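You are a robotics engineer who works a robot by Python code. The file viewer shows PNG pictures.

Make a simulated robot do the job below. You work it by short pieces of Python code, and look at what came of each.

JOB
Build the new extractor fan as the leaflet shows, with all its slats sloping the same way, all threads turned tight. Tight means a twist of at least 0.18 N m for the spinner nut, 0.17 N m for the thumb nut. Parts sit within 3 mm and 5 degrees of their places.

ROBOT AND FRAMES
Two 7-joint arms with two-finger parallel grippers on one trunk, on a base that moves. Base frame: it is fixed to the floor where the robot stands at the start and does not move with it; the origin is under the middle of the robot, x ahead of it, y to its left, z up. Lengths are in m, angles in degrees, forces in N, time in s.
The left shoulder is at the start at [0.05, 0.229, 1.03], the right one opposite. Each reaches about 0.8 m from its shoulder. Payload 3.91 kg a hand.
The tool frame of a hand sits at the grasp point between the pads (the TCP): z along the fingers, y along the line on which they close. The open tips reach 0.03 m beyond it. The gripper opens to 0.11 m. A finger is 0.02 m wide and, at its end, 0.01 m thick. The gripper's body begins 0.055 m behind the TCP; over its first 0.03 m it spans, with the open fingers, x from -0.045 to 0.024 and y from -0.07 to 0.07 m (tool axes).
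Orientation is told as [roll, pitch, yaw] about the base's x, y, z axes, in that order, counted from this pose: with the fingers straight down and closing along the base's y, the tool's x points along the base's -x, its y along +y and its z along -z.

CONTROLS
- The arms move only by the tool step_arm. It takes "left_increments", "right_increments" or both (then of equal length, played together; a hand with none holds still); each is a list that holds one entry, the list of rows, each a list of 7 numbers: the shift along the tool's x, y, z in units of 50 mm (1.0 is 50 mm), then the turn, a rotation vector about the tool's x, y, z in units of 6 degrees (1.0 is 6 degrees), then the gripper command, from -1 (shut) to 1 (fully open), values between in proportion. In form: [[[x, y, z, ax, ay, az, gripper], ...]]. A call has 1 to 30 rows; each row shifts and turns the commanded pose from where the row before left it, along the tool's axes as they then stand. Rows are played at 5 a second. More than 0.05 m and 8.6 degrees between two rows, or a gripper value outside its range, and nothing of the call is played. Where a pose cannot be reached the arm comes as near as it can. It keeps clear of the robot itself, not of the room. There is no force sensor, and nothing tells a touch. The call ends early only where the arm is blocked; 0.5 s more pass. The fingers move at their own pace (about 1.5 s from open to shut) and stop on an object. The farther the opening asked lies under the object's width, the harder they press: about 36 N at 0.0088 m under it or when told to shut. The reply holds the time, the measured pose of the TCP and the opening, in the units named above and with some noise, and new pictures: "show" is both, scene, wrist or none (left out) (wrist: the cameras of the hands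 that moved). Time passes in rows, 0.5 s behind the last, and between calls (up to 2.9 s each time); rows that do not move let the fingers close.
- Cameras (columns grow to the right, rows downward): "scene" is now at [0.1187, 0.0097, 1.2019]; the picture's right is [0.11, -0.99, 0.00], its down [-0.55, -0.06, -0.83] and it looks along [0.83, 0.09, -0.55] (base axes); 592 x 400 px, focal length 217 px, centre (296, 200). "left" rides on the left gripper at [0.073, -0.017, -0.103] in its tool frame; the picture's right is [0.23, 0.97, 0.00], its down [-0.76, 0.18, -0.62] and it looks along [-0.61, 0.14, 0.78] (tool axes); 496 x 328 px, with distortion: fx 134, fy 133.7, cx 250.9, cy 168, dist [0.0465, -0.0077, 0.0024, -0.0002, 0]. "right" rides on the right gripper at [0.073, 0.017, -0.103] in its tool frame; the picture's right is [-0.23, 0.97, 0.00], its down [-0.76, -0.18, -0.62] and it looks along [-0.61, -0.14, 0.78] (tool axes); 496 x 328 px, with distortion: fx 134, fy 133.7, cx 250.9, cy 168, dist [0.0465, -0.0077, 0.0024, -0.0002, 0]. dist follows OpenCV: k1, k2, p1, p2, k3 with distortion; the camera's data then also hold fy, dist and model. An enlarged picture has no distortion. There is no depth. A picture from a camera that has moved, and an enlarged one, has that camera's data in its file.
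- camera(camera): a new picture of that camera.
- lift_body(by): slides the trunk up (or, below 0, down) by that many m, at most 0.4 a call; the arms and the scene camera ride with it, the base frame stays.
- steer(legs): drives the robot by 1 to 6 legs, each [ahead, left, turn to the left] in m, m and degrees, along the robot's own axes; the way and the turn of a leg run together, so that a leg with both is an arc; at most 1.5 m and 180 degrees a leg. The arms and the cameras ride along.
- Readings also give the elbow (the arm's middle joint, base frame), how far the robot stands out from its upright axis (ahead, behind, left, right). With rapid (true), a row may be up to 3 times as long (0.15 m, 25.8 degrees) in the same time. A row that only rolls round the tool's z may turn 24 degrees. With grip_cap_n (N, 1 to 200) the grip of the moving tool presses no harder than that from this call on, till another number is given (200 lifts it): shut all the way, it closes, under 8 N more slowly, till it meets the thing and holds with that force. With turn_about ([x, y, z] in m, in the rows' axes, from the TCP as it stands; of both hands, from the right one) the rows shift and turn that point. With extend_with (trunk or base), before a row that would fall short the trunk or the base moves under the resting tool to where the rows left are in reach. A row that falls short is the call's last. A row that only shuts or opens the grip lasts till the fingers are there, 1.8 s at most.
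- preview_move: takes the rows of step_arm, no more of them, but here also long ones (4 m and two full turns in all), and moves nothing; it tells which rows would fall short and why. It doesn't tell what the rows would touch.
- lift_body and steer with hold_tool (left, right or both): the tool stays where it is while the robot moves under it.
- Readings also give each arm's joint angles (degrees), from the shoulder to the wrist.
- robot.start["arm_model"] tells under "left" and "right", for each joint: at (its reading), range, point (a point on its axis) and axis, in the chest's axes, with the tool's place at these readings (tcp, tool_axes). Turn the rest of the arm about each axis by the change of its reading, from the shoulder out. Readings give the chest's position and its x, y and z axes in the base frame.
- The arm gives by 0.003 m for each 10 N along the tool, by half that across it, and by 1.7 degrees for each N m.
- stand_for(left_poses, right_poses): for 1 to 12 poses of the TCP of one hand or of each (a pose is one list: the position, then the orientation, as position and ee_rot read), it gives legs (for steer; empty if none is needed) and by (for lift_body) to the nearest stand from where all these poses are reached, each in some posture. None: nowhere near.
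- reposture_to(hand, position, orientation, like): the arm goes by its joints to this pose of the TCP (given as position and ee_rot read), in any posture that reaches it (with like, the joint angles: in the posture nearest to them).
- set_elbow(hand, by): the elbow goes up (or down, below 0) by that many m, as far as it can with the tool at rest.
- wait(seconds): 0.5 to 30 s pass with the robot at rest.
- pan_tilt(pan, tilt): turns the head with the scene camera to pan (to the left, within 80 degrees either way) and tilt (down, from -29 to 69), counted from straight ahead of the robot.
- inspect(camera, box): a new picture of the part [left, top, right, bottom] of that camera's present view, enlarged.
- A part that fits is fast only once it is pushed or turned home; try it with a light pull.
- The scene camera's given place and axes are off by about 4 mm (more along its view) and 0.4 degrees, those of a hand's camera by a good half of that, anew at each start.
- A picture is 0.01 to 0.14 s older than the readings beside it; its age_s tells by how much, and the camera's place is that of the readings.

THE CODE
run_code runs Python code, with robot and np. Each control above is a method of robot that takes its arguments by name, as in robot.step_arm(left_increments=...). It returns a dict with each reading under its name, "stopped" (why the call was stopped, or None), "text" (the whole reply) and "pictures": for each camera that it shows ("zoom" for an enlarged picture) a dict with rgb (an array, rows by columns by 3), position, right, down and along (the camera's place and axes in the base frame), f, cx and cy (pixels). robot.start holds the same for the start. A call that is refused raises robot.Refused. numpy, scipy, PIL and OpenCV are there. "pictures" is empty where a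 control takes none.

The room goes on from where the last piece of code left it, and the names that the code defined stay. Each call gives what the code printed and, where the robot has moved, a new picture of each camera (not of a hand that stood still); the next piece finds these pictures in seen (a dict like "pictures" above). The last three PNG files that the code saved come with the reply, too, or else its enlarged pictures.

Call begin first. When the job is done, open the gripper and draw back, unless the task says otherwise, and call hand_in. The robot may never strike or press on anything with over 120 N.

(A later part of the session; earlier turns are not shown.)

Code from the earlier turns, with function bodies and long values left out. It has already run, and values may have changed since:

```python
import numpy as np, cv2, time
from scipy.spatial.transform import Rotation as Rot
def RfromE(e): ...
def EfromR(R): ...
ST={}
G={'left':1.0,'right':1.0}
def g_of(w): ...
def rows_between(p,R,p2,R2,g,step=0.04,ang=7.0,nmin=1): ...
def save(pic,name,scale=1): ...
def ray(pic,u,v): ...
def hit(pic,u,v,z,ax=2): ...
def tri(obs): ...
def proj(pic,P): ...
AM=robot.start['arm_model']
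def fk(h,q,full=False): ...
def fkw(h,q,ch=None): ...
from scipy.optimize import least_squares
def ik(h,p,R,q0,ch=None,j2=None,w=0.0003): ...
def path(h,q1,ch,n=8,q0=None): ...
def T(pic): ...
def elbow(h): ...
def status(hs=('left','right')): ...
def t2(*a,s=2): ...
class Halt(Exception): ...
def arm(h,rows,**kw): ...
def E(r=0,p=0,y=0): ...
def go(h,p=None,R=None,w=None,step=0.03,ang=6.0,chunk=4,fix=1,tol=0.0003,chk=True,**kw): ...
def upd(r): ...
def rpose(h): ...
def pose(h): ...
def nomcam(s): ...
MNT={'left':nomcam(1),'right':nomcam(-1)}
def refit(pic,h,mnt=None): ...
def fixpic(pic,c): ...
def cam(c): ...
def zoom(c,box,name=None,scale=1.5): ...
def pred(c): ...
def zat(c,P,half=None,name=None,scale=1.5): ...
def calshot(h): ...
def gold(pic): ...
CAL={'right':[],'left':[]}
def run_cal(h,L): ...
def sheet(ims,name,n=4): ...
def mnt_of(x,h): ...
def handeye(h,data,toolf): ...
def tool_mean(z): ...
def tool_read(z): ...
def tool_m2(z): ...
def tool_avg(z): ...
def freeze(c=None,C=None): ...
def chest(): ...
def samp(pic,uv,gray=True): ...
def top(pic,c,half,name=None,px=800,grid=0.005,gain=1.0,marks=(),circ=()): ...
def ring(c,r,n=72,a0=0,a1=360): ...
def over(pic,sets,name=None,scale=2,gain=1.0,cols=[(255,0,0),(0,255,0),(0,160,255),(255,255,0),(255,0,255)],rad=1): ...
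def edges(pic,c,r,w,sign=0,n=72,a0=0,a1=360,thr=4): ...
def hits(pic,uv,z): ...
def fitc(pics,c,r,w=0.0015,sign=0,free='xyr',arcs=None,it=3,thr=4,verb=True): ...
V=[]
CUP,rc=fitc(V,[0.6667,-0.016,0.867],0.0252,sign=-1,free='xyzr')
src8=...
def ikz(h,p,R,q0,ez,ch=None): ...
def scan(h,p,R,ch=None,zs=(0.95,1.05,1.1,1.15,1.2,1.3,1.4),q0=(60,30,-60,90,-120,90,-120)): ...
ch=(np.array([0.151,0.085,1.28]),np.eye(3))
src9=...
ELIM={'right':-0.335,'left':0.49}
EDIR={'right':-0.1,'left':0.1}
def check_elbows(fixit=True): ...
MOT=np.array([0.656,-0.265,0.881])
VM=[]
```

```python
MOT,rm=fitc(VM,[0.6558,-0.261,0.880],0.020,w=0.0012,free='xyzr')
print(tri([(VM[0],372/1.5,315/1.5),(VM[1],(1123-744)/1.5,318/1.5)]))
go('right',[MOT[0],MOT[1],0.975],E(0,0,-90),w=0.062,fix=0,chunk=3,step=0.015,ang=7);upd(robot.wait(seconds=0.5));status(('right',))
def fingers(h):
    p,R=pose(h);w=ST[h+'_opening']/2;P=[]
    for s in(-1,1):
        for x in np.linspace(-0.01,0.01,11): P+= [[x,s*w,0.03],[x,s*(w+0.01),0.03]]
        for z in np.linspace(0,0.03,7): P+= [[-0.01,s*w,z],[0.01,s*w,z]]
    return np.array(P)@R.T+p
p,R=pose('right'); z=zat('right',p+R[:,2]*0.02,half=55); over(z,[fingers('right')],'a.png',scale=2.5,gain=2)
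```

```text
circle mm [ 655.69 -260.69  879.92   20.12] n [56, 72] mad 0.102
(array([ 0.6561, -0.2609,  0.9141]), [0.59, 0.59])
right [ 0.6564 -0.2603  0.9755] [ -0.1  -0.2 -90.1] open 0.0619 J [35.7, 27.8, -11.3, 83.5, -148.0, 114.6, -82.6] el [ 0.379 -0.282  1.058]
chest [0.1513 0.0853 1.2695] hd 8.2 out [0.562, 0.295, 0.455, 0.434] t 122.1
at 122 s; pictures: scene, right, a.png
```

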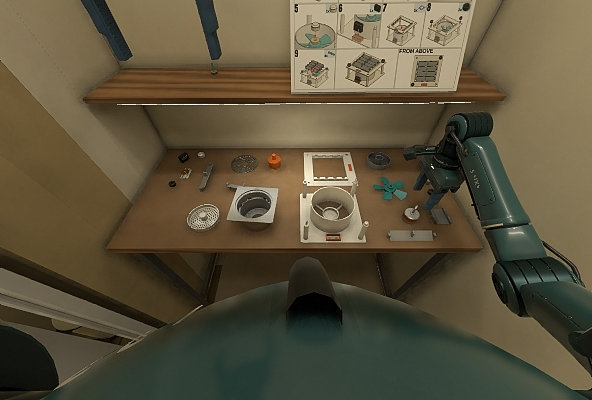

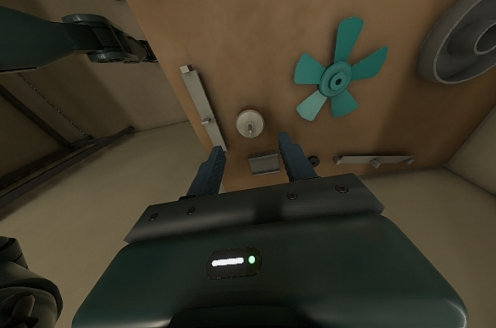

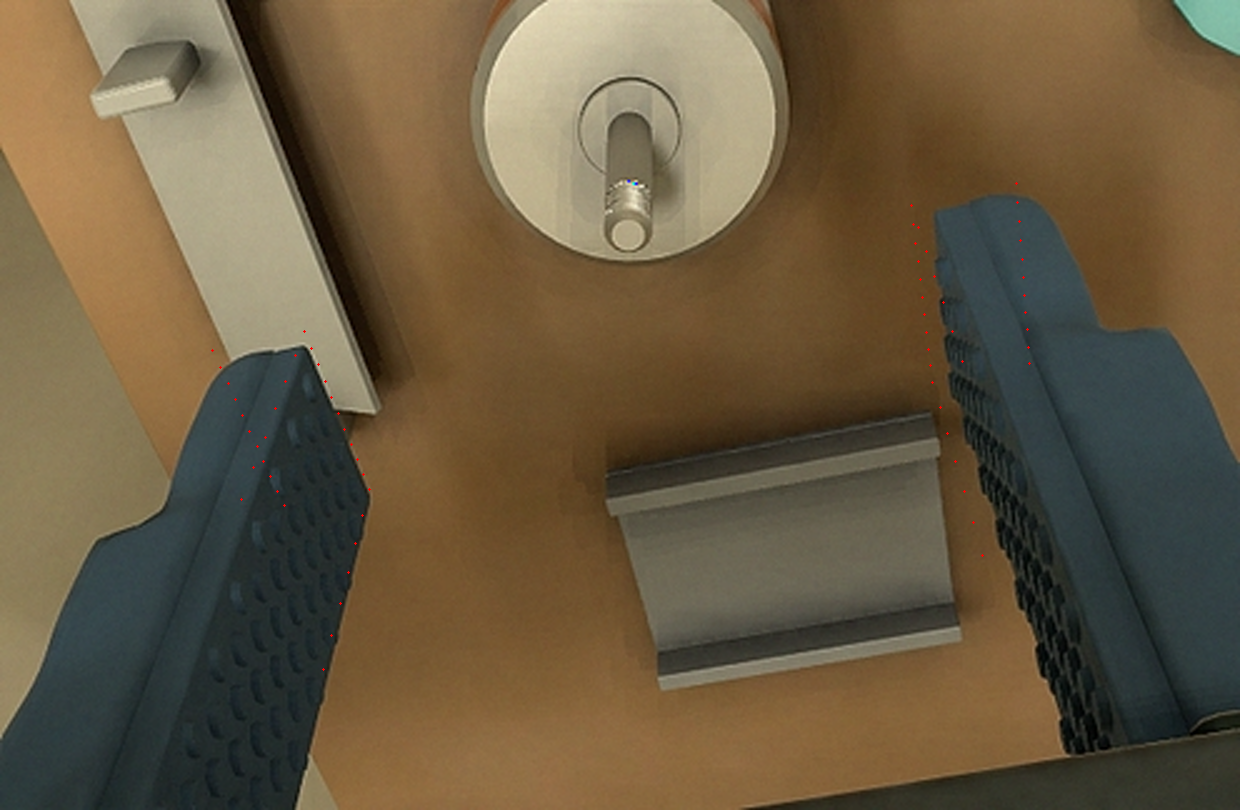

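```python
src10=r'''
def err(h,p,R):
    p0,R_0=pose(h);return (np.array(p)-p0)*1000,np.degrees(Rot.from_matrix(R@R_0.T).as_rotvec())
def rel(h,d=(0,0,0),rv=(0,0,0),n=1,hold=0,**kw):
    """shift (m) and turn (deg, rotation vector) of the command, in table axes"""
    p0,R_0=pose(h)
    rows=rows_between(p0,R_0,p0+np.array(d),Rot.from_rotvec(np.radians(rv)).as_matrix()@R_0,G[h],0.04,7,n)
    return arm(h,rows+[[0,0,0,0,0,0,G[h]]]*hold,**kw)
def fine(h,p,R,tol=0.3,atol=0.2,n=6,gain=0.8,mask=(1,1,1),verb=True):
    for i in range(n):
        e,a=err(h,p,R);e=e*np.array(mask)
        if np.abs(e).max()<tol and np.abs(a).max()<atol: break
        if np.abs(e).max()>8 or np.abs(a).max()>4: raise Halt('far %s %s'%(e,a))
        r=rel(h,e/1000*gain,a*gain,hold=1)
        if r['stopped']: raise Halt(r['stopped'])
    e,a=err(h,p,R)
    if verb: print('fine',i,e.round(2),a.round(2))
def grip(h,w,cap=None,n=2):
    G[h]=g_of(w) if w>0 else -1.0
    kw={} if cap is None else dict(grip_cap_n=cap)
    r=arm(h,[[0,0,0,0,0,0,G[h]]]*n,**kw);print('opening',ST[h+'_opening']);return r
'''
open('lib.py','a').write(src10); exec(src10)
Rm=E(0,0,-90)
go('right',[MOT[0],MOT[1],0.925],Rm,fix=0,step=0.015,chunk=2); status(('right',))
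go('right',[MOT[0],MOT[1],0.898],Rm,fix=0,step=0.01); fine('right',[MOT[0],MOT[1],0.898],Rm); status(('right',))
z0=zat('right',MOT+[0,0,0.01]); fitc([z0],MOT,rm,w=0.0012)
grip('right',0,cap=25,n=4); status(('right',))
z1=zat('right',MOT+[0,0,0.01]); c,_=fitc([z1],MOT,rm,w=0.0012); p,R=pose('right'); print('in hand',R.T@(c-p))
sheet([over(z0,[ring(MOT,rm)],scale=1.5,gain=1.5),over(z1,[ring(c,rm)],scale=1.5,gain=1.5)],'a.png',2)
```

```text
right [ 0.6555 -0.262   0.9259] [  0.3   0.  -90. ] open 0.0619 J [35.0, 35.7, -24.6, 79.9, -136.6, 101.3, -76.5] el [ 0.364 -0.317  1.07 ]
chest [0.1513 0.0853 1.2696] hd 8.2 out [0.56, 0.295, 0.455, 0.472] t 123.7
fine 5 [-0.45 -0.45  0.15] [ 0.24  0.03 -0.  ]
right [ 0.6561 -0.2602  0.8979] [  0.   -0.2 -90. ] open 0.0619 J [35.3, 36.6, -30.0, 76.5, -134.7, 95.6, -75.5] el [ 0.36  -0.321  1.073]
chest [0.1513 0.0853 1.2706] hd 8.2 out [0.561, 0.295, 0.456, 0.476] t 128.6
circle mm [ 656.4  -261.58  879.92   20.14] n [71] mad 0.027
opening 0.0435
right [ 0.6554 -0.2606  0.8967] [ -0.1  -0.2 -90.1] open 0.0435 J [35.2, 36.6, -30.0, 76.4, -134.7, 95.6, -75.5] el [ 0.363 -0.321  1.072]
chest [0.1513 0.0853 1.2706] hd 8.2 out [0.561, 0.295, 0.456, 0.476] t 130.4
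circle mm [ 656.46 -261.5   879.92   20.01] n [69] mad 0.04
in hand [-0.0008  0.0012  0.0168]
at 130 s; pictures: scene, right, a.png
```

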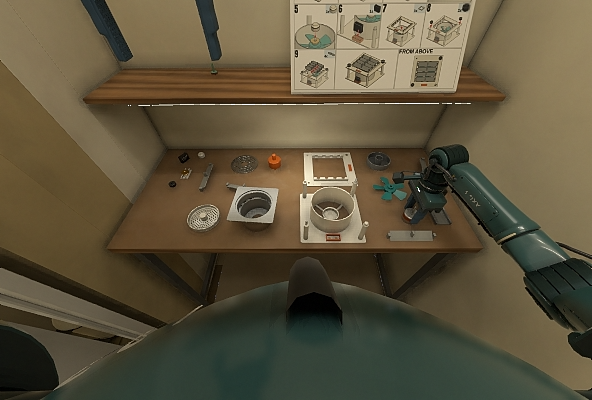

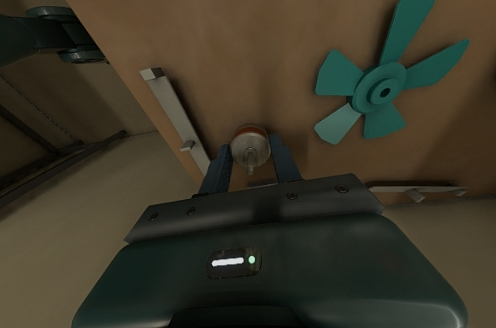

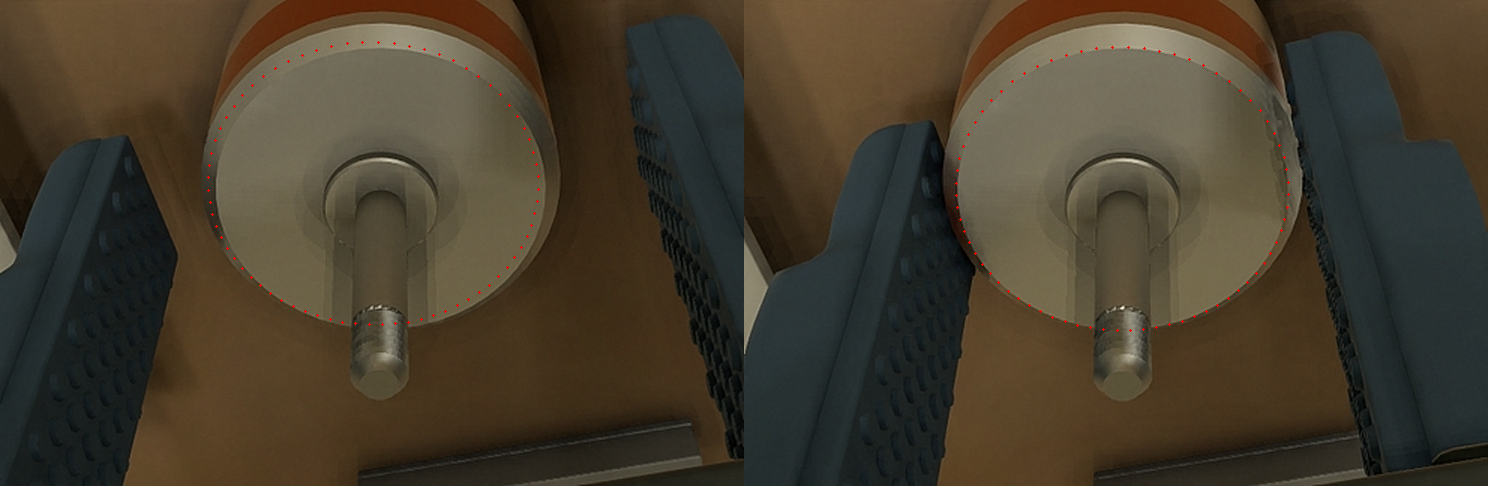

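```python
go('right',[MOT[0],MOT[1],0.935],Rm,fix=0,step=0.012)
p,R=pose('right'); z2=zat('right',p+R[:,2]*0.008); c,_=fitc([z2],p+R@[-0.0008,0.0012,0.0168],rm,w=0.0012); print('in hand',R.T@(c-p))
# joint fit
OBS={'right':[],'left':[]}
for z,g in CAL['right']:
    z['tool']=tool_m2(z)
    for j in(0,1): OBS['right'].append(('g%d'%j,z,g[j]))
def cpix(z,c,r,**k):
    cc,_=fitc([z],c,r,verb=False,**k);return proj(z,cc)[0]
for z in V: OBS['right'].append(('cup',z,cpix(z,CUP,rc,sign=-1)))
for z in VM+[z0]: OBS['right'].append(('mot',z,cpix(z,MOT,rm,w=0.0012)))
HELD={'right':[(z2,proj(z2,c)[0],0.0168)],'left':[]}
src11=r'''
def mnt_of(x,h):
    t,M=nomcam(1 if h=='left' else -1); return t+x[:3]/1000, M@Rot.from_rotvec(np.radians(x[3:6])).as_matrix()
def bundle(h,obs,held=()):
    names=sorted({o[0] for o in obs});P0=[]
    for n in names: P0+=list(tri([(z,*uv) for m,z,uv in obs if m==n])[0]*1000)
    def res(x,pr=True):
        m=mnt_of(x,h);o=[]
        for n,z,uv in obs:
            q=refit(z,h,m);i=6+3*names.index(n);P=x[i:i+3]/1000;d=np.linalg.norm(P-q['position'])
            o+=list((proj(q,P)[0]-uv)/q['f']*d*1000/(0.45 if n[0]=='g' else 0.33))
        for z,uv,tz in held:
            q=dict(z);q['tool']=(np.zeros(3),np.eye(3));q=refit(q,h,m);o.append(hit(q,*uv,tz)[1]*1000/0.15)
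        if pr: o+=list(x[:3]/2.0)+list(x[3:6]/0.35)
        return np.array(o)
    s=least_squares(res,np.r_[np.zeros(6),P0]);r=res(s.x,False);sd=np.sqrt(np.diag(np.linalg.inv(s.jac.T@s.jac)))
    print(s.x[:6].round(2),sd[:6].round(2),'norm rms',r.std().round(2),'held',r[len(obs)*2:].round(1))
    PP={n:s.x[6+3*i:9+3*i]/1000 for i,n in enumerate(names)}
    for i,n in enumerate(names): print(n,(PP[n]*1000).round(2),sd[6+3*i:9+3*i].round(2))
    return s.x[:6],PP
'''
open('lib.py','a').write(src11); exec(src11)
xr,PP=bundle('right',OBS['right'],HELD['right'])
go('right',[MOT[0],MOT[1]+0.02,1.005],Rm,fix=0,step=0.015,chunk=2)
go('right',[CUP[0],CUP[1],1.005],Rm,fix=0,step=0.025,chunk=3); status(('right',))
```

```text
circle mm [ 655.85 -262.61  919.41   19.99] n [70] mad 0.047
in hand [-0.0008  0.0011  0.0168]
[ 1.16  0.87 -3.63  0.09  0.23 -0.37] [0.53 0.29 0.7  0.11 0.07 0.07] norm rms 0.8 held [0.8]
cup [666.56 -15.85 867.69] [0.17 0.19 1.  ]
g0 [585.91 -25.53 854.98] [0.11 0.13 0.99]
g1 [585.97  -5.58 855.29] [0.11 0.12 0.99]
mot [ 655.57 -261.18  881.02] [0.21 0.32 1.08]
right [ 0.664  -0.0165  1.0025] [  0.1  -0.3 -89.7] open 0.0435 J [61.1, 20.1, -60.3, 82.1, -120.4, 103.1, -39.1] el [ 0.467 -0.234  1.136]
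chest [0.1513 0.0853 1.2698] hd 8.2 out [0.569, 0.295, 0.455, 0.392] t 138.5
at 138 s; pictures: scene, right, 211_zoom.png
```

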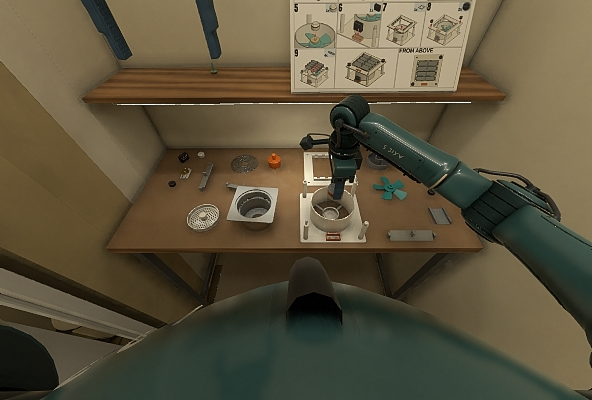

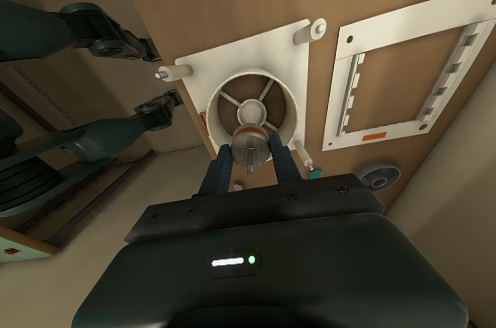

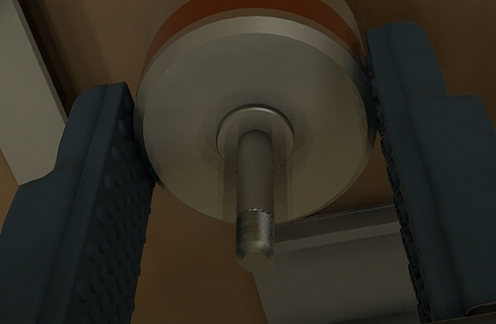

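```python
MNT['right']=mnt_of(xr,'right'); CUP=PP['cup'].copy(); MOT=PP['mot'].copy()
def inhand(z,guess,r,**k):
    """fit a circle that lies in a plane of the tool frame"""
    q=dict(z);F=np.diag([-1.,1,-1]);q['tool']=(np.zeros(3),F);q=refit(q,z['hand'])
    c,rr=fitc([q],F@np.array(guess),r,**k);return F@c,rr
z2['hand']='right'
mh,_=inhand(z2,[-0.0008,0.0,0.8967-MOT[2]],rm,w=0.0015); print(mh)
tgt=CUP.copy(); tgt[:2]-=(Rm@mh)[:2]
go('right',[tgt[0],tgt[1],0.96],Rm,fix=0,step=0.015); fine('right',[tgt[0],tgt[1],0.96],Rm,tol=0.5)
z=zat('right',CUP+[0,0,0.01]); fitc([z],CUP,rc,sign=-1)
go('right',[tgt[0],tgt[1],0.922],Rm,fix=0,step=0.01); fine('right',[tgt[0],tgt[1],0.922],Rm)
z3=zat('right',CUP+[0,0,0.02]); c,_=fitc([z3],CUP,rc,sign=-1,free='xy',arcs=[(10,170)])
p,R=pose('right'); m=p+R@mh; print('motor',m,'cup',c); 
over(z3,[ring(c,rc),ring(m,rm),ring(m-[0,0,0.029],0.022)],'a.png',scale=2.5,gain=1.3)
```

```text
circle mm [  0.49   0.3  -15.68  19.92] n [69] mad 0.031
[-0.0005  0.0003  0.0157]
fine 5 [-0.47 -0.37 -0.88] [-0.16  0.44  0.14]
circle mm [667.29 -16.59 867.69  25.51] n [54] mad 0.161
fine 5 [ 0.49  0.33 -0.88] [-0.05 -0.05  0.35]
circle mm [667.44 -16.96 867.69  25.39] n [65] mad 0.094
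motor [ 0.666  -0.0162  0.9072] cup [ 0.6674 -0.017   0.8677]
at 148 s; pictures: scene, right, a.png
```

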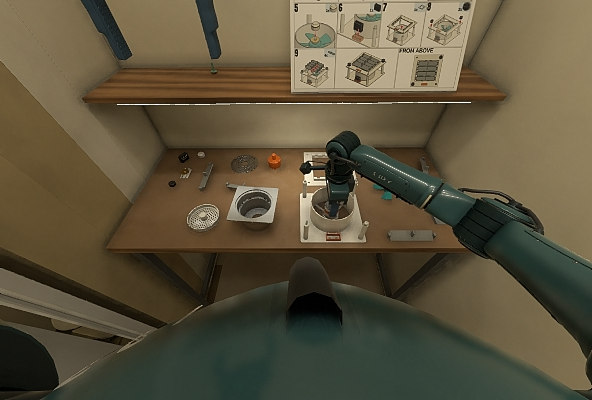

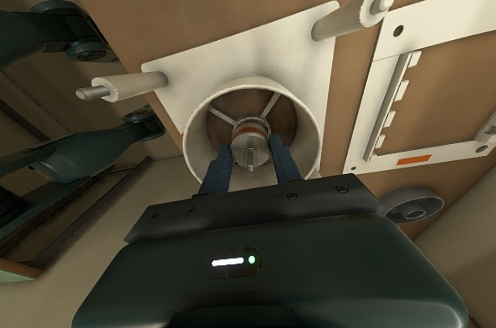

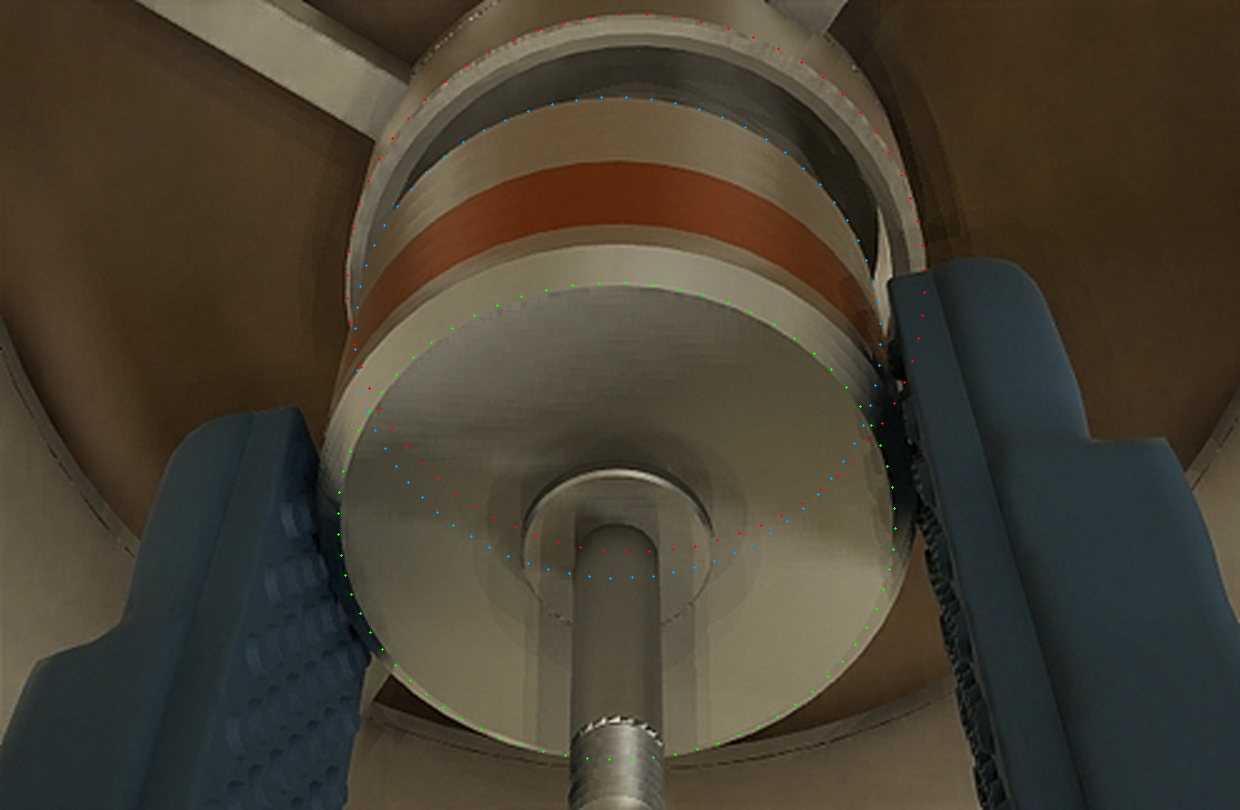

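```python
def relcup():
    z=zat('right',CUP+[0,0,0.02]); c,_=fitc([z],[0.6674,-0.017,CUP[2]],rc,sign=-1,free='xy',arcs=[(20,160)],verb=False,w=0.002)
    p,R=pose('right'); return ((p+R@mh)-c)*1000,p*1000,EfromR(R),ST['chest position'][2]
print(*relcup())
for d in [(0,0,0),(0,0,0),(0.5,0,0),(0.5,0,0),(0.5,0,0),(0.5,0,0),(-0.5,0,0),(-0.5,0,0),(-0.5,0,0),(0,-0.5,0),(0,-0.5,0),(0,-0.5,0),(0,0.5,0),(0,0.5,0),(0,0,0),(0,0,0)]:
    rel('right',np.array(d)/1000,hold=1); a,b,c,e=relcup(); print(d,a.round(2),b.round(2),c.round(2),e,ST['right_joint angles'])
```

```text
[-1.3952  0.82   39.5031] [665.7662 -15.6844 922.8824] [ -0.0511   0.0529 -90.3486] 1.2698
(0, 0, 0) [-1.5   0.91 38.82] [664.98 -14.67 922.2 ] [ -0.15   0.11 -90.27] 1.2698 [55.7, 18.9, -64.5, 75.4, -124.2, 92.9, -41.6]
(0, 0, 0) [-1.48  0.98 38.82] [664.98 -14.67 922.2 ] [ -0.15   0.11 -90.27] 1.2698 [55.7, 18.9, -64.5, 75.4, -124.2, 92.9, -41.6]
(0.5, 0, 0) [-1.3   1.25 39.63] [665.58 -14.67 923.01] [ -0.05   0.11 -90.27] 1.2698 [55.8, 18.9, -64.5, 75.4, -124.2, 92.9, -41.6]
(0.5, 0, 0) [-0.32  1.01 38.57] [666.53 -14.9  921.95] [ -0.08   0.16 -90.31] 1.2698 [55.8, 18.8, -64.5, 75.0, -124.2, 92.7, -41.8]
(0.5, 0, 0) [-0.34  1.05 38.57] [666.53 -14.9  921.95] [ -0.08   0.16 -90.31] 1.2698 [55.8, 18.8, -64.5, 75.0, -124.2, 92.7, -41.8]
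(0.5, 0, 0) [ 0.85  0.84 38.62] [667.22 -14.97 922.  ] [ -0.18   0.16 -90.37] 1.2698 [55.9, 18.7, -64.5, 74.7, -124.1, 92.7, -41.9]
(-0.5, 0, 0) [ 0.71  1.01 38.62] [667.47 -15.2  922.  ] [ -0.1    0.1  -90.38] 1.2698 [55.9, 18.7, -64.5, 74.7, -124.2, 92.7, -41.9]
(-0.5, 0, 0) [-0.17  1.29 39.68] [666.5  -14.49 923.06] [ -0.08   0.19 -90.33] 1.2698 [55.9, 18.8, -64.5, 75.1, -124.1, 92.8, -41.7]
(-0.5, 0, 0) [-0.1   1.21 39.68] [666.5  -14.49 923.06] [ -0.08   0.19 -90.23] 1.2698 [55.9, 18.8, -64.5, 75.1, -124.1, 92.8, -41.8]
(0, -0.5, 0) [-1.01 -0.1  39.67] [665.53 -16.04 923.05] [ -0.09   0.1  -90.34] 1.2698 [55.8, 19.1, -64.5, 75.5, -124.1, 92.9, -41.6]
(0, -0.5, 0) [-1.07 -0.41 38.57] [665.32 -16.23 921.95] [ -0.16   0.14 -90.33] 1.2698 [55.7, 19.1, -64.5, 75.4, -124.1, 92.8, -41.7]
(0, -0.5, 0) [-0.1  -1.34 38.79] [666.25 -16.63 922.17] [ -0.15   0.2  -90.19] 1.2698 [55.8, 19.1, -64.5, 75.2, -124.0, 92.7, -42.0]
(0, 0.5, 0) [-0.66 -0.61 39.08] [666.1  -16.66 922.46] [ -0.1    0.1  -90.31] 1.2698 [55.8, 19.1, -64.5, 75.3, -124.1, 92.8, -41.8]
(0, 0.5, 0) [-0.72  0.59 39.04] [665.9  -15.07 922.42] [ -0.14   0.17 -90.33] 1.2698 [55.8, 18.9, -64.5, 75.2, -124.1, 92.8, -41.7]
(0, 0, 0) [-0.44  0.32 38.3 ] [665.98 -15.3  921.68] [ -0.15   0.13 -90.36] 1.2698 [55.8, 18.9, -64.6, 75.1, -124.1, 92.7, -41.7]
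(0, 0, 0) [-0.65  0.5  38.3 ] [665.98 -15.3  921.68] [ -0.15   0.13 -90.36] 1.2698 [55.8, 18.9, -64.6, 75.1, -124.1, 92.7, -41.7]
at 156 s; pictures: scene, 265_zoom.png, 267_zoom.png, 269_zoom.png
```

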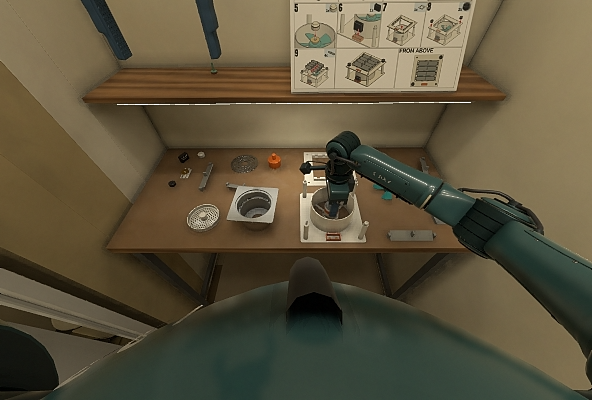

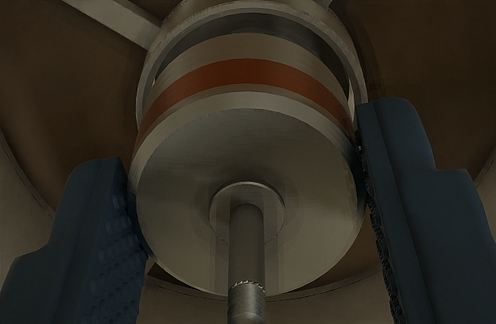

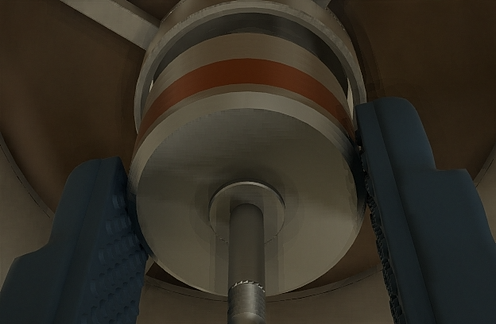

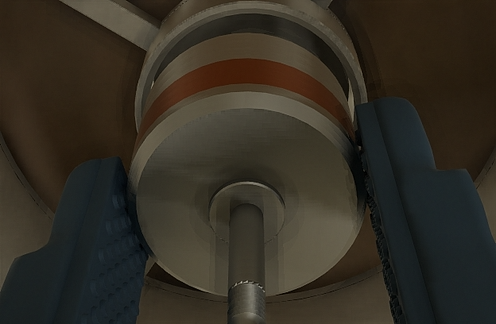

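```python
rel('right',[0.0008,-0.0004,-0.006],n=3,hold=1); a,b,c,e=relcup(); print(a.round(2),b.round(2),c.round(2))
zc=b[2]
def descend(h,total,step=0.002,lag=0.0022,zc=None,probe=None):
    zc=pose(h)[0][2] if zc is None else zc
    for i in range(int(round(total/step))):
        r=rel(h,[0,0,-step],hold=1); zc-=step; p,R=pose(h)
        print('cmd %.1f'%(zc*1000),(p*1000).round(1),EfromR(R).round(1),'lag %.1f'%((p[2]-zc)*1000),ST[h+'_opening'],probe() if probe else '')
        if r['stopped'] or p[2]-zc>lag: break
    return zc
if np.abs(a[:2]).max()<0.9:
    zc=descend('right',0.022)
    z=zat('right',CUP+[0,0,0.01],name='a.png',scale=2)
```

```text
[ 0.92 -0.45 33.38] [667.57 -15.78 916.76] [ -0.09   0.19 -90.24]
at 157 s; pictures: scene, right, 272_zoom.png
```

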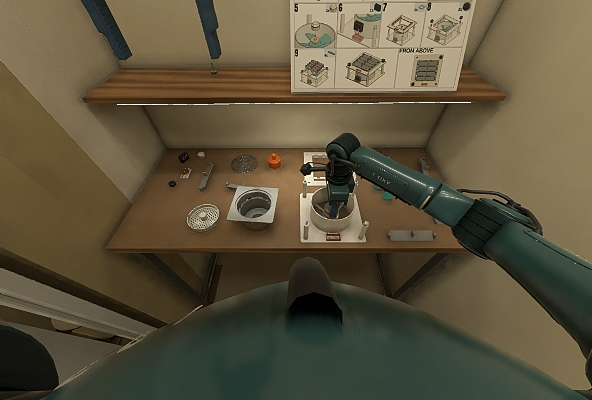

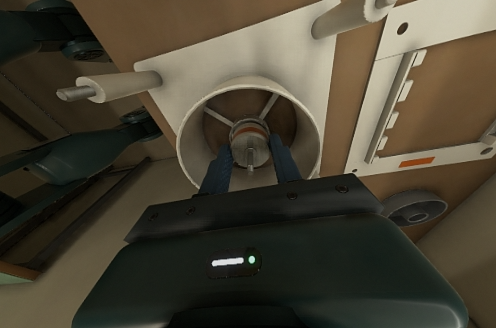

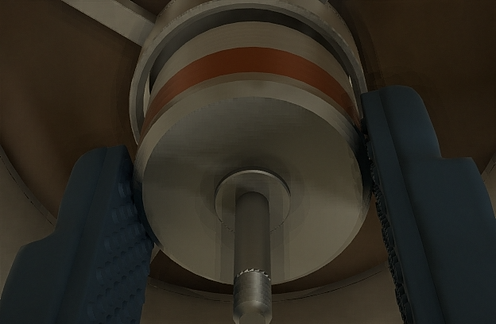

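```python
rel('right',[-0.0005,0.0002,0],hold=1); a,b,c,e=relcup(); print(a.round(2),b.round(2),c.round(2))
def slip():
    p,R=pose('right');z=zat('right',p+R[:,2]*0.015);z['hand']='right';m,_=inhand(z,mh,rm,w=0.0015,free='xy',verb=False);return ((m-mh)*1000).round(2)[:2]
zc=descend('right',0.022,zc=0.9162,probe=slip)
z=zat('right',CUP+[0,0,0.01],name='a.png',scale=2)
```

```text
[ 0.02  0.27 32.43] [666.93 -15.37 915.81] [ -0.04   0.16 -90.3 ]
cmd 914.2 [666.9 -16.3 913.7] [ -0.2   0.1 -90.4] lag -0.5 0.0435 [-0.28  0.  ]
cmd 912.2 [667.  -15.1 911.8] [ -0.1   0.2 -90.3] lag -0.4 0.0435 [-0.27 -0.01]
cmd 910.2 [666.9 -14.7 910.1] [ -0.1   0.2 -90.3] lag -0.1 0.0435 [-0.28 -0.03]
cmd 908.2 [667.  -15.4 907.1] [ -0.1   0.2 -90.4] lag -1.1 0.0435 [-0.26 -0.02]
cmd 906.2 [667.3 -14.  906.3] [ -0.    0.2 -90.3] lag 0.1 0.0435 [-0.28  0.01]
cmd 904.2 [667.3 -14.4 905.2] [ -0.    0.2 -90.3] lag 1.0 0.0435 [-0.26 -0.02]
cmd 902.2 [667.  -14.6 901.7] [ -0.1   0.1 -90.3] lag -0.5 0.0435 [-0.29 -0.02]
cmd 900.2 [667.8 -14.2 901.2] [  0.    0.2 -90.3] lag 1.0 0.0435 [-0.2  -0.04]
cmd 898.2 [668.  -14.2 900.6] [ -0.    0.3 -90.3] lag 2.4 0.0435 [-0.19 -0.06]
at 162 s; pictures: scene, right, a.png
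```

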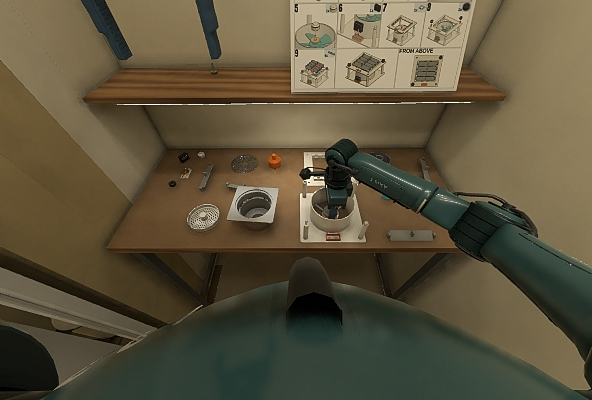

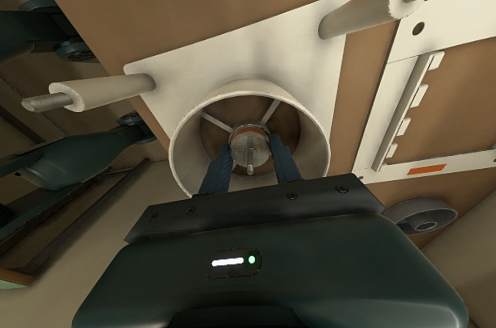

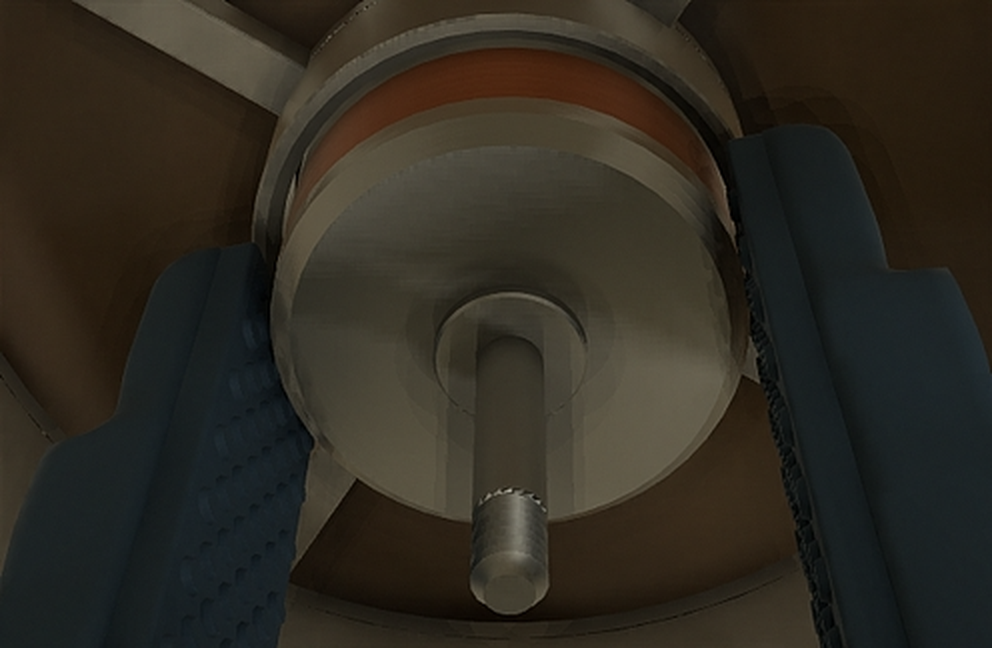

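```python
grip('right',0,cap=45,n=2)
def probe():
    p,R=pose('right');z=zat('right',p+R[:,2]*0.015);z['hand']='right';m,_=inhand(z,mh,rm,w=0.0015,free='xy',verb=False)
    c,_=fitc([z],[0.6674,-0.016,CUP[2]],rc,sign=-1,free='xy',arcs=[(30,150)],verb=False,w=0.0025)
    global zl; zl=z
    return ((m-mh)*1000).round(2)[:2],(c*1000).round(1)[:2],((p+R@m-c)*1000).round(2)
zc=descend('right',0.004,zc=zc,lag=0.008,probe=probe); za=zl
for i in range(5):
    r=rel('right',[0,0,0.002],hold=1); zc+=0.002; p,R=pose('right'); print('cmd %.1f'%(zc*1000),(p*1000).round(1),probe())
sheet([over(za,[],scale=1.5,gain=1.5),over(zl,[],scale=1.5,gain=1.5)],'a.png',2)
```

```text
opening 0.0427
cmd 896.2 [668.3 -15.1 900.4] [ -0.1   0.2 -90.4] lag 4.2 0.0427 (array([-0.19, -0.04]), array([666.3, -16.5]), array([ 2.25,  0.81, 16.99]))
cmd 894.2 [668.3 -15.7 900.5] [ -0.1   0.2 -90.4] lag 6.3 0.0427 (array([-0.22, -0.02]), array([666.3, -17.2]), array([ 2.23,  0.86, 17.16]))
cmd 896.2 [667.6 -15.1 900.3] (array([-0.21, -0.04]), array([666. , -16.9]), array([ 1.82,  1.25, 16.94]))
cmd 898.2 [667.4 -15.9 899.9] (array([-0.2 , -0.03]), array([670. , -12.4]), array([-2.4 , -4.18, 16.51]))
cmd 900.2 [667.1 -15.  900.5] (array([-0.17, -0.03]), array([665.2, -18.2]), array([ 2.08,  2.62, 17.11]))
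cmd 902.2 [667.3 -16.6 900.5] (array([-0.2 , -0.03]), array([669. , -14.2]), array([-1.44, -3.03, 17.15]))
cmd 904.2 [667.6 -16.5 901.3] (array([-0.19, -0.02]), array([669.2, -14.3]), array([-1.36, -2.86, 17.9 ]))
at 166 s; pictures: scene, a.png
```

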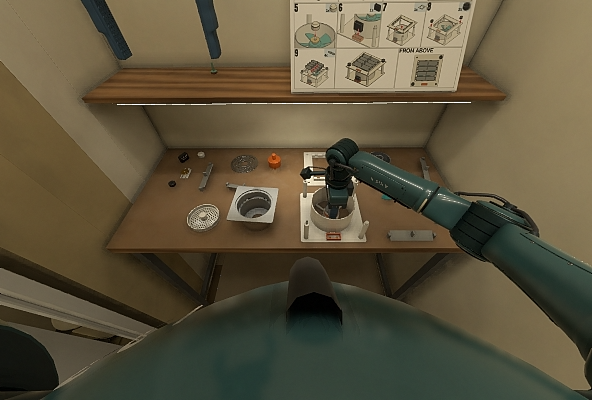

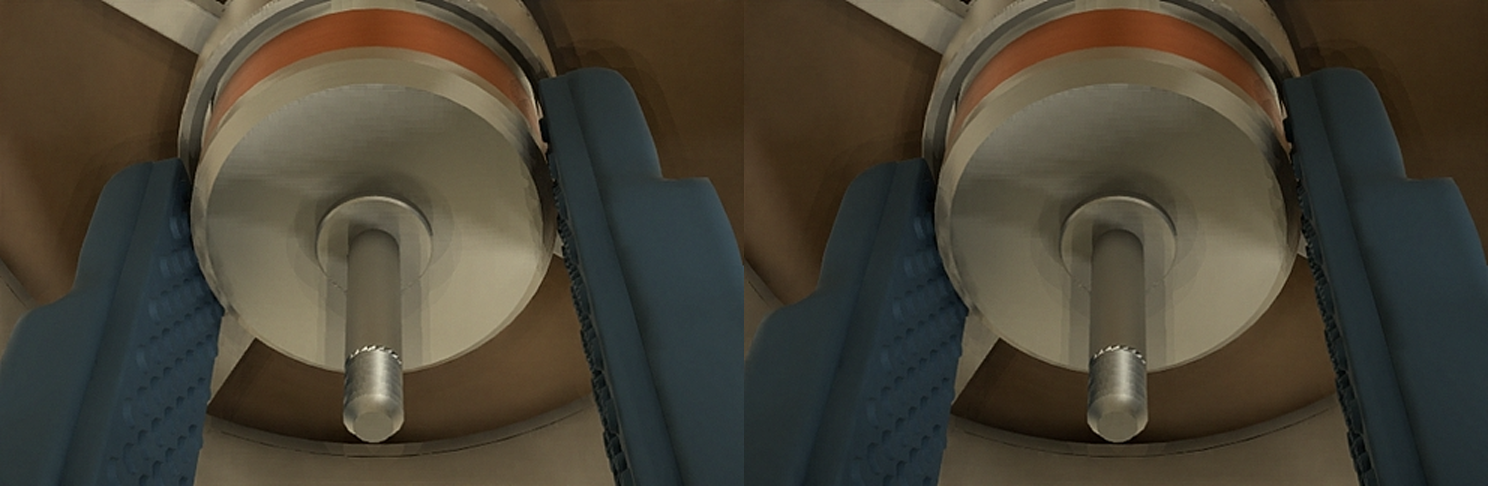

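```python
rel('right',[0,0,-0.0035],hold=1); grip('right',0.06,n=3)
go('right',[0.667,-0.016,0.965],Rm,fix=0,step=0.015)
MT=np.array([0.6667,-0.016,0.885]); VS=[]
for yaw in(-90,-20,-160,-230,-290):
    p,R=pose('right'); y0=EfromR(R)[2]; y0=y0 if y0<30 else y0-360
    for y in np.linspace(y0,yaw,int(abs(yaw-y0)//100)+2)[1:]: go('right',[0.667,-0.016,0.975],E(0,0,y),fix=0,chunk=8,ang=8)
    upd(robot.wait(seconds=0.5)); VS.append(zat('right',MT+[0,0,0.015])); status(('right',))
MT,_=fitc(VS,MT,0.020,w=0.0012,free='xyzr')
sheet([over(z,[ring(MT,0.02)],scale=1.2,gain=1.3) for z in VS],'a.png',3)
```

```text
opening 0.0601
right [ 0.6668 -0.0158  0.9756] [  0.1   0.2 -89.7] open 0.0601 J [59.6, 20.0, -62.1, 79.8, -121.2, 99.1, -40.3] el [ 0.468 -0.236  1.128]
chest [0.1513 0.0853 1.2695] hd 8.2 out [0.572, 0.295, 0.455, 0.392] t 171.1
right [ 0.6659 -0.0132  0.9732] [  0.1  -0.1 -20. ] open 0.0601 J [64.9, 21.8, -71.2, 79.6, -114.5, 93.9, -107.0] el [ 0.47  -0.241  1.151]
chest [0.1513 0.0853 1.2699] hd 8.2 out [0.562, 0.295, 0.455, 0.398] t 174.3
right [ 0.6665 -0.0152  0.9748] [  -0.2   -0.2 -160.2] open 0.0601 J [55.1, 17.2, -54.8, 79.3, -127.7, 103.2, 27.2] el [ 0.454 -0.221  1.106]
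chest [0.1513 0.0853 1.2713] hd 8.2 out [0.615, 0.295, 0.455, 0.379] t 180.0
right [ 0.6677 -0.0169  0.9755] [  0.1   0.  130.3] open 0.0601 J [55.1, 17.2, -54.5, 79.3, -128.1, 103.5, 96.4] el [ 0.455 -0.221  1.106]
chest [0.1513 0.0853 1.2708] hd 8.2 out [0.575, 0.295, 0.455, 0.379] t 183.1
right [ 0.667  -0.0164  0.9736] [-0.3  0.1 69.6] open 0.0601 J [53.5, 16.3, -52.1, 79.8, -130.7, 104.7, 156.2] el [ 0.452 -0.218  1.099]
chest [0.1513 0.0853 1.2692] hd 8.2 out [0.576, 0.295, 0.455, 0.374] t 185.6
circle mm [667.58 -15.83 885.91  19.95] n [61, 42, 72, 72, 64] mad 0.17
at 186 s; pictures: scene, right, a.png
```

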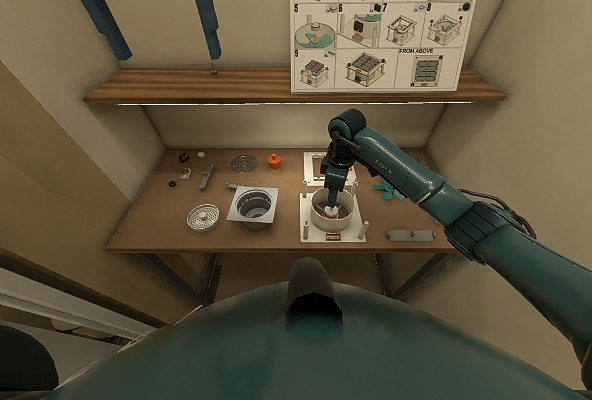

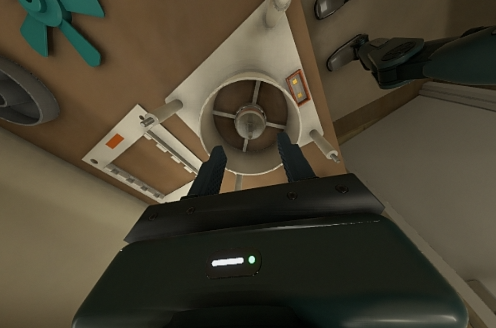

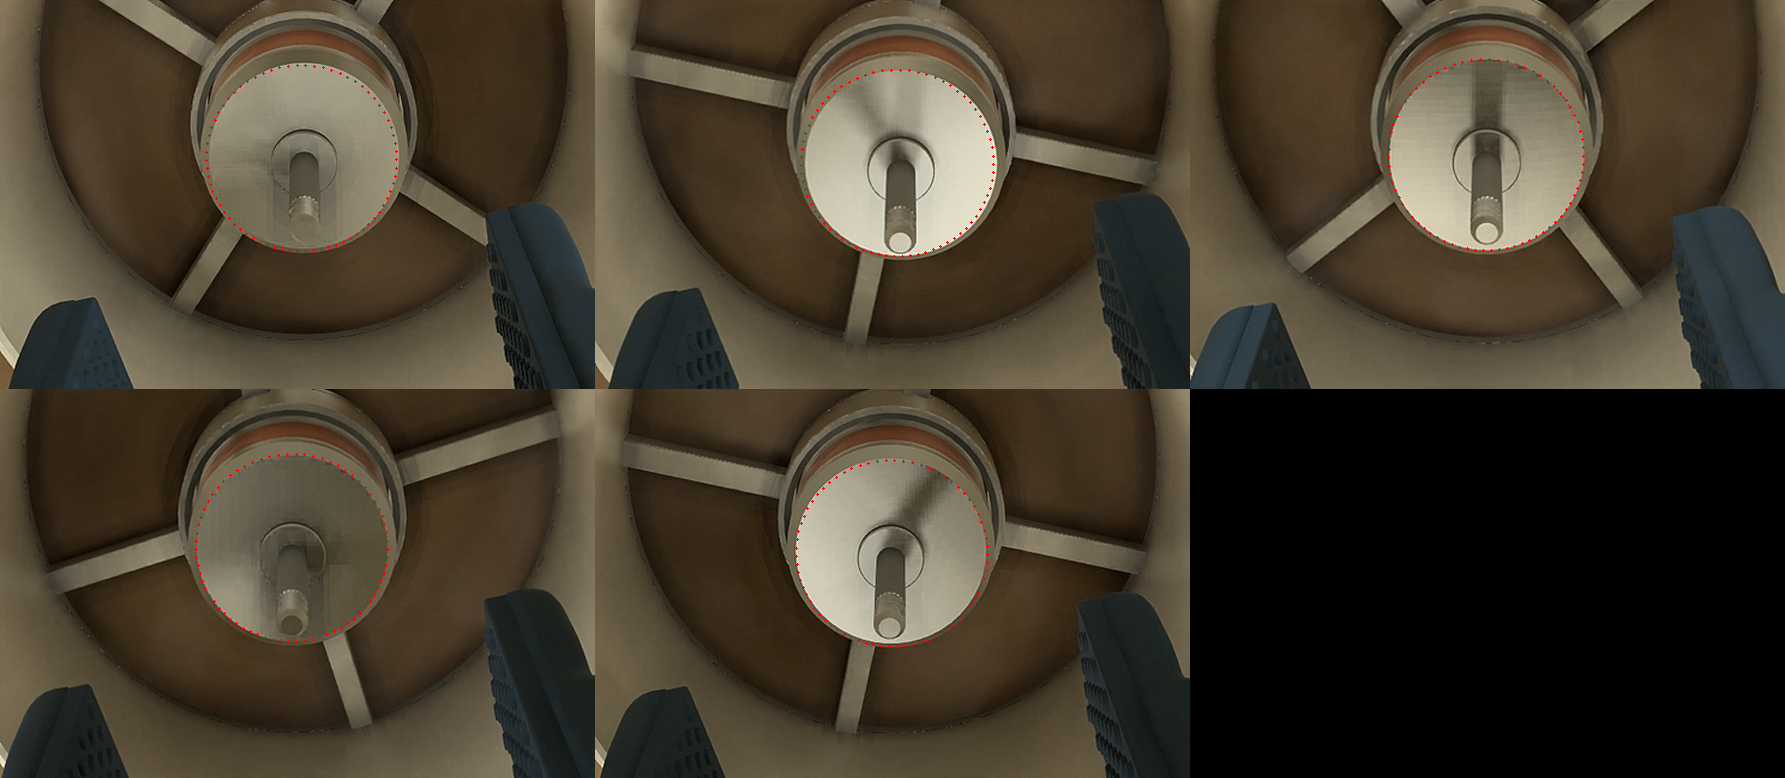

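```python
tips=[(304,231),(306,242),(297,232),(292,236),(294,238)]
TIP,e=tri([(z,u/1.2,v/1.2) for z,(u,v) in zip(VS,tips)]);print(TIP,e)
for z,(u,v) in zip(VS,tips):
    OBS['right'].append(('mtop',z,cpix(z,MT,0.02,w=0.0012))); OBS['right'].append(('tip',z,np.array([u,v])/1.2))
xr,PP=bundle('right',OBS['right'],HELD['right']); MNT['right']=mnt_of(xr,'right')
for y in(-200,-90): go('right',[0.667,-0.016,0.985],E(0,0,y),fix=0,chunk=8,ang=8)
ROT=np.array([0.779,-0.232,0.872]); VR=[]
go('right',[0.70,-0.17,0.985],E(0,0,-90),fix=0,chunk=2); status(('right',))
upd(robot.wait(seconds=0.5)); VR.append(zat('right',ROT,half=50))
go('right',[0.72,-0.23,0.97],E(0,0,-20),fix=0,chunk=3); status(('right',))
upd(robot.wait(seconds=0.5)); VR.append(zat('right',ROT,half=50))
sheet([over(z,[],scale=1.8,gain=1.5) for z in VR],'a.png',2)
r=upd(robot.pan_tilt(pan=-25,tilt=35)); save(r['pictures']['scene'],'b.png',2)
```

```text
[ 0.6678 -0.0158  0.9191] [0.28, 0.77, 0.34, 0.46, 0.61]
[ 1.42  0.65 -3.24  0.05  0.27 -0.33] [0.5  0.26 0.66 0.11 0.07 0.06] norm rms 0.87 held [0.1]
cup [666.53 -15.85 867.22] [0.17 0.19 0.96]
g0 [585.89 -25.55 854.5 ] [0.11 0.13 0.95]
g1 [585.96  -5.59 854.81] [0.11 0.12 0.94]
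mot [ 655.46 -261.21  880.49] [0.2  0.32 1.02]
mtop [667.72 -15.83 885.21] [0.14 0.14 0.85]
tip [667.75 -15.76 918.55] [0.15 0.15 0.86]
right [ 0.698  -0.1703  0.985 ] [ -0.1   0.3 -89.9] open 0.0601 J [70.4, 39.2, -75.2, 75.5, -104.8, 88.1, -55.6] el [ 0.442 -0.326  1.192]
chest [0.1513 0.0853 1.2692] hd 8.2 out [0.603, 0.295, 0.455, 0.479] t 194.6
right [ 0.7237 -0.2301  0.969 ] [ -0.1  -0.3 -19.8] open 0.0601 J [72.4, 39.7, -79.1, 63.3, -102.1, 83.4, -137.3] el [ 0.443 -0.325  1.199]
chest [0.1513 0.0853 1.2692] hd 8.2 out [0.62, 0.295, 0.455, 0.475] t 199.0
at 201 s; pictures: scene, right, a.png, b.png
```

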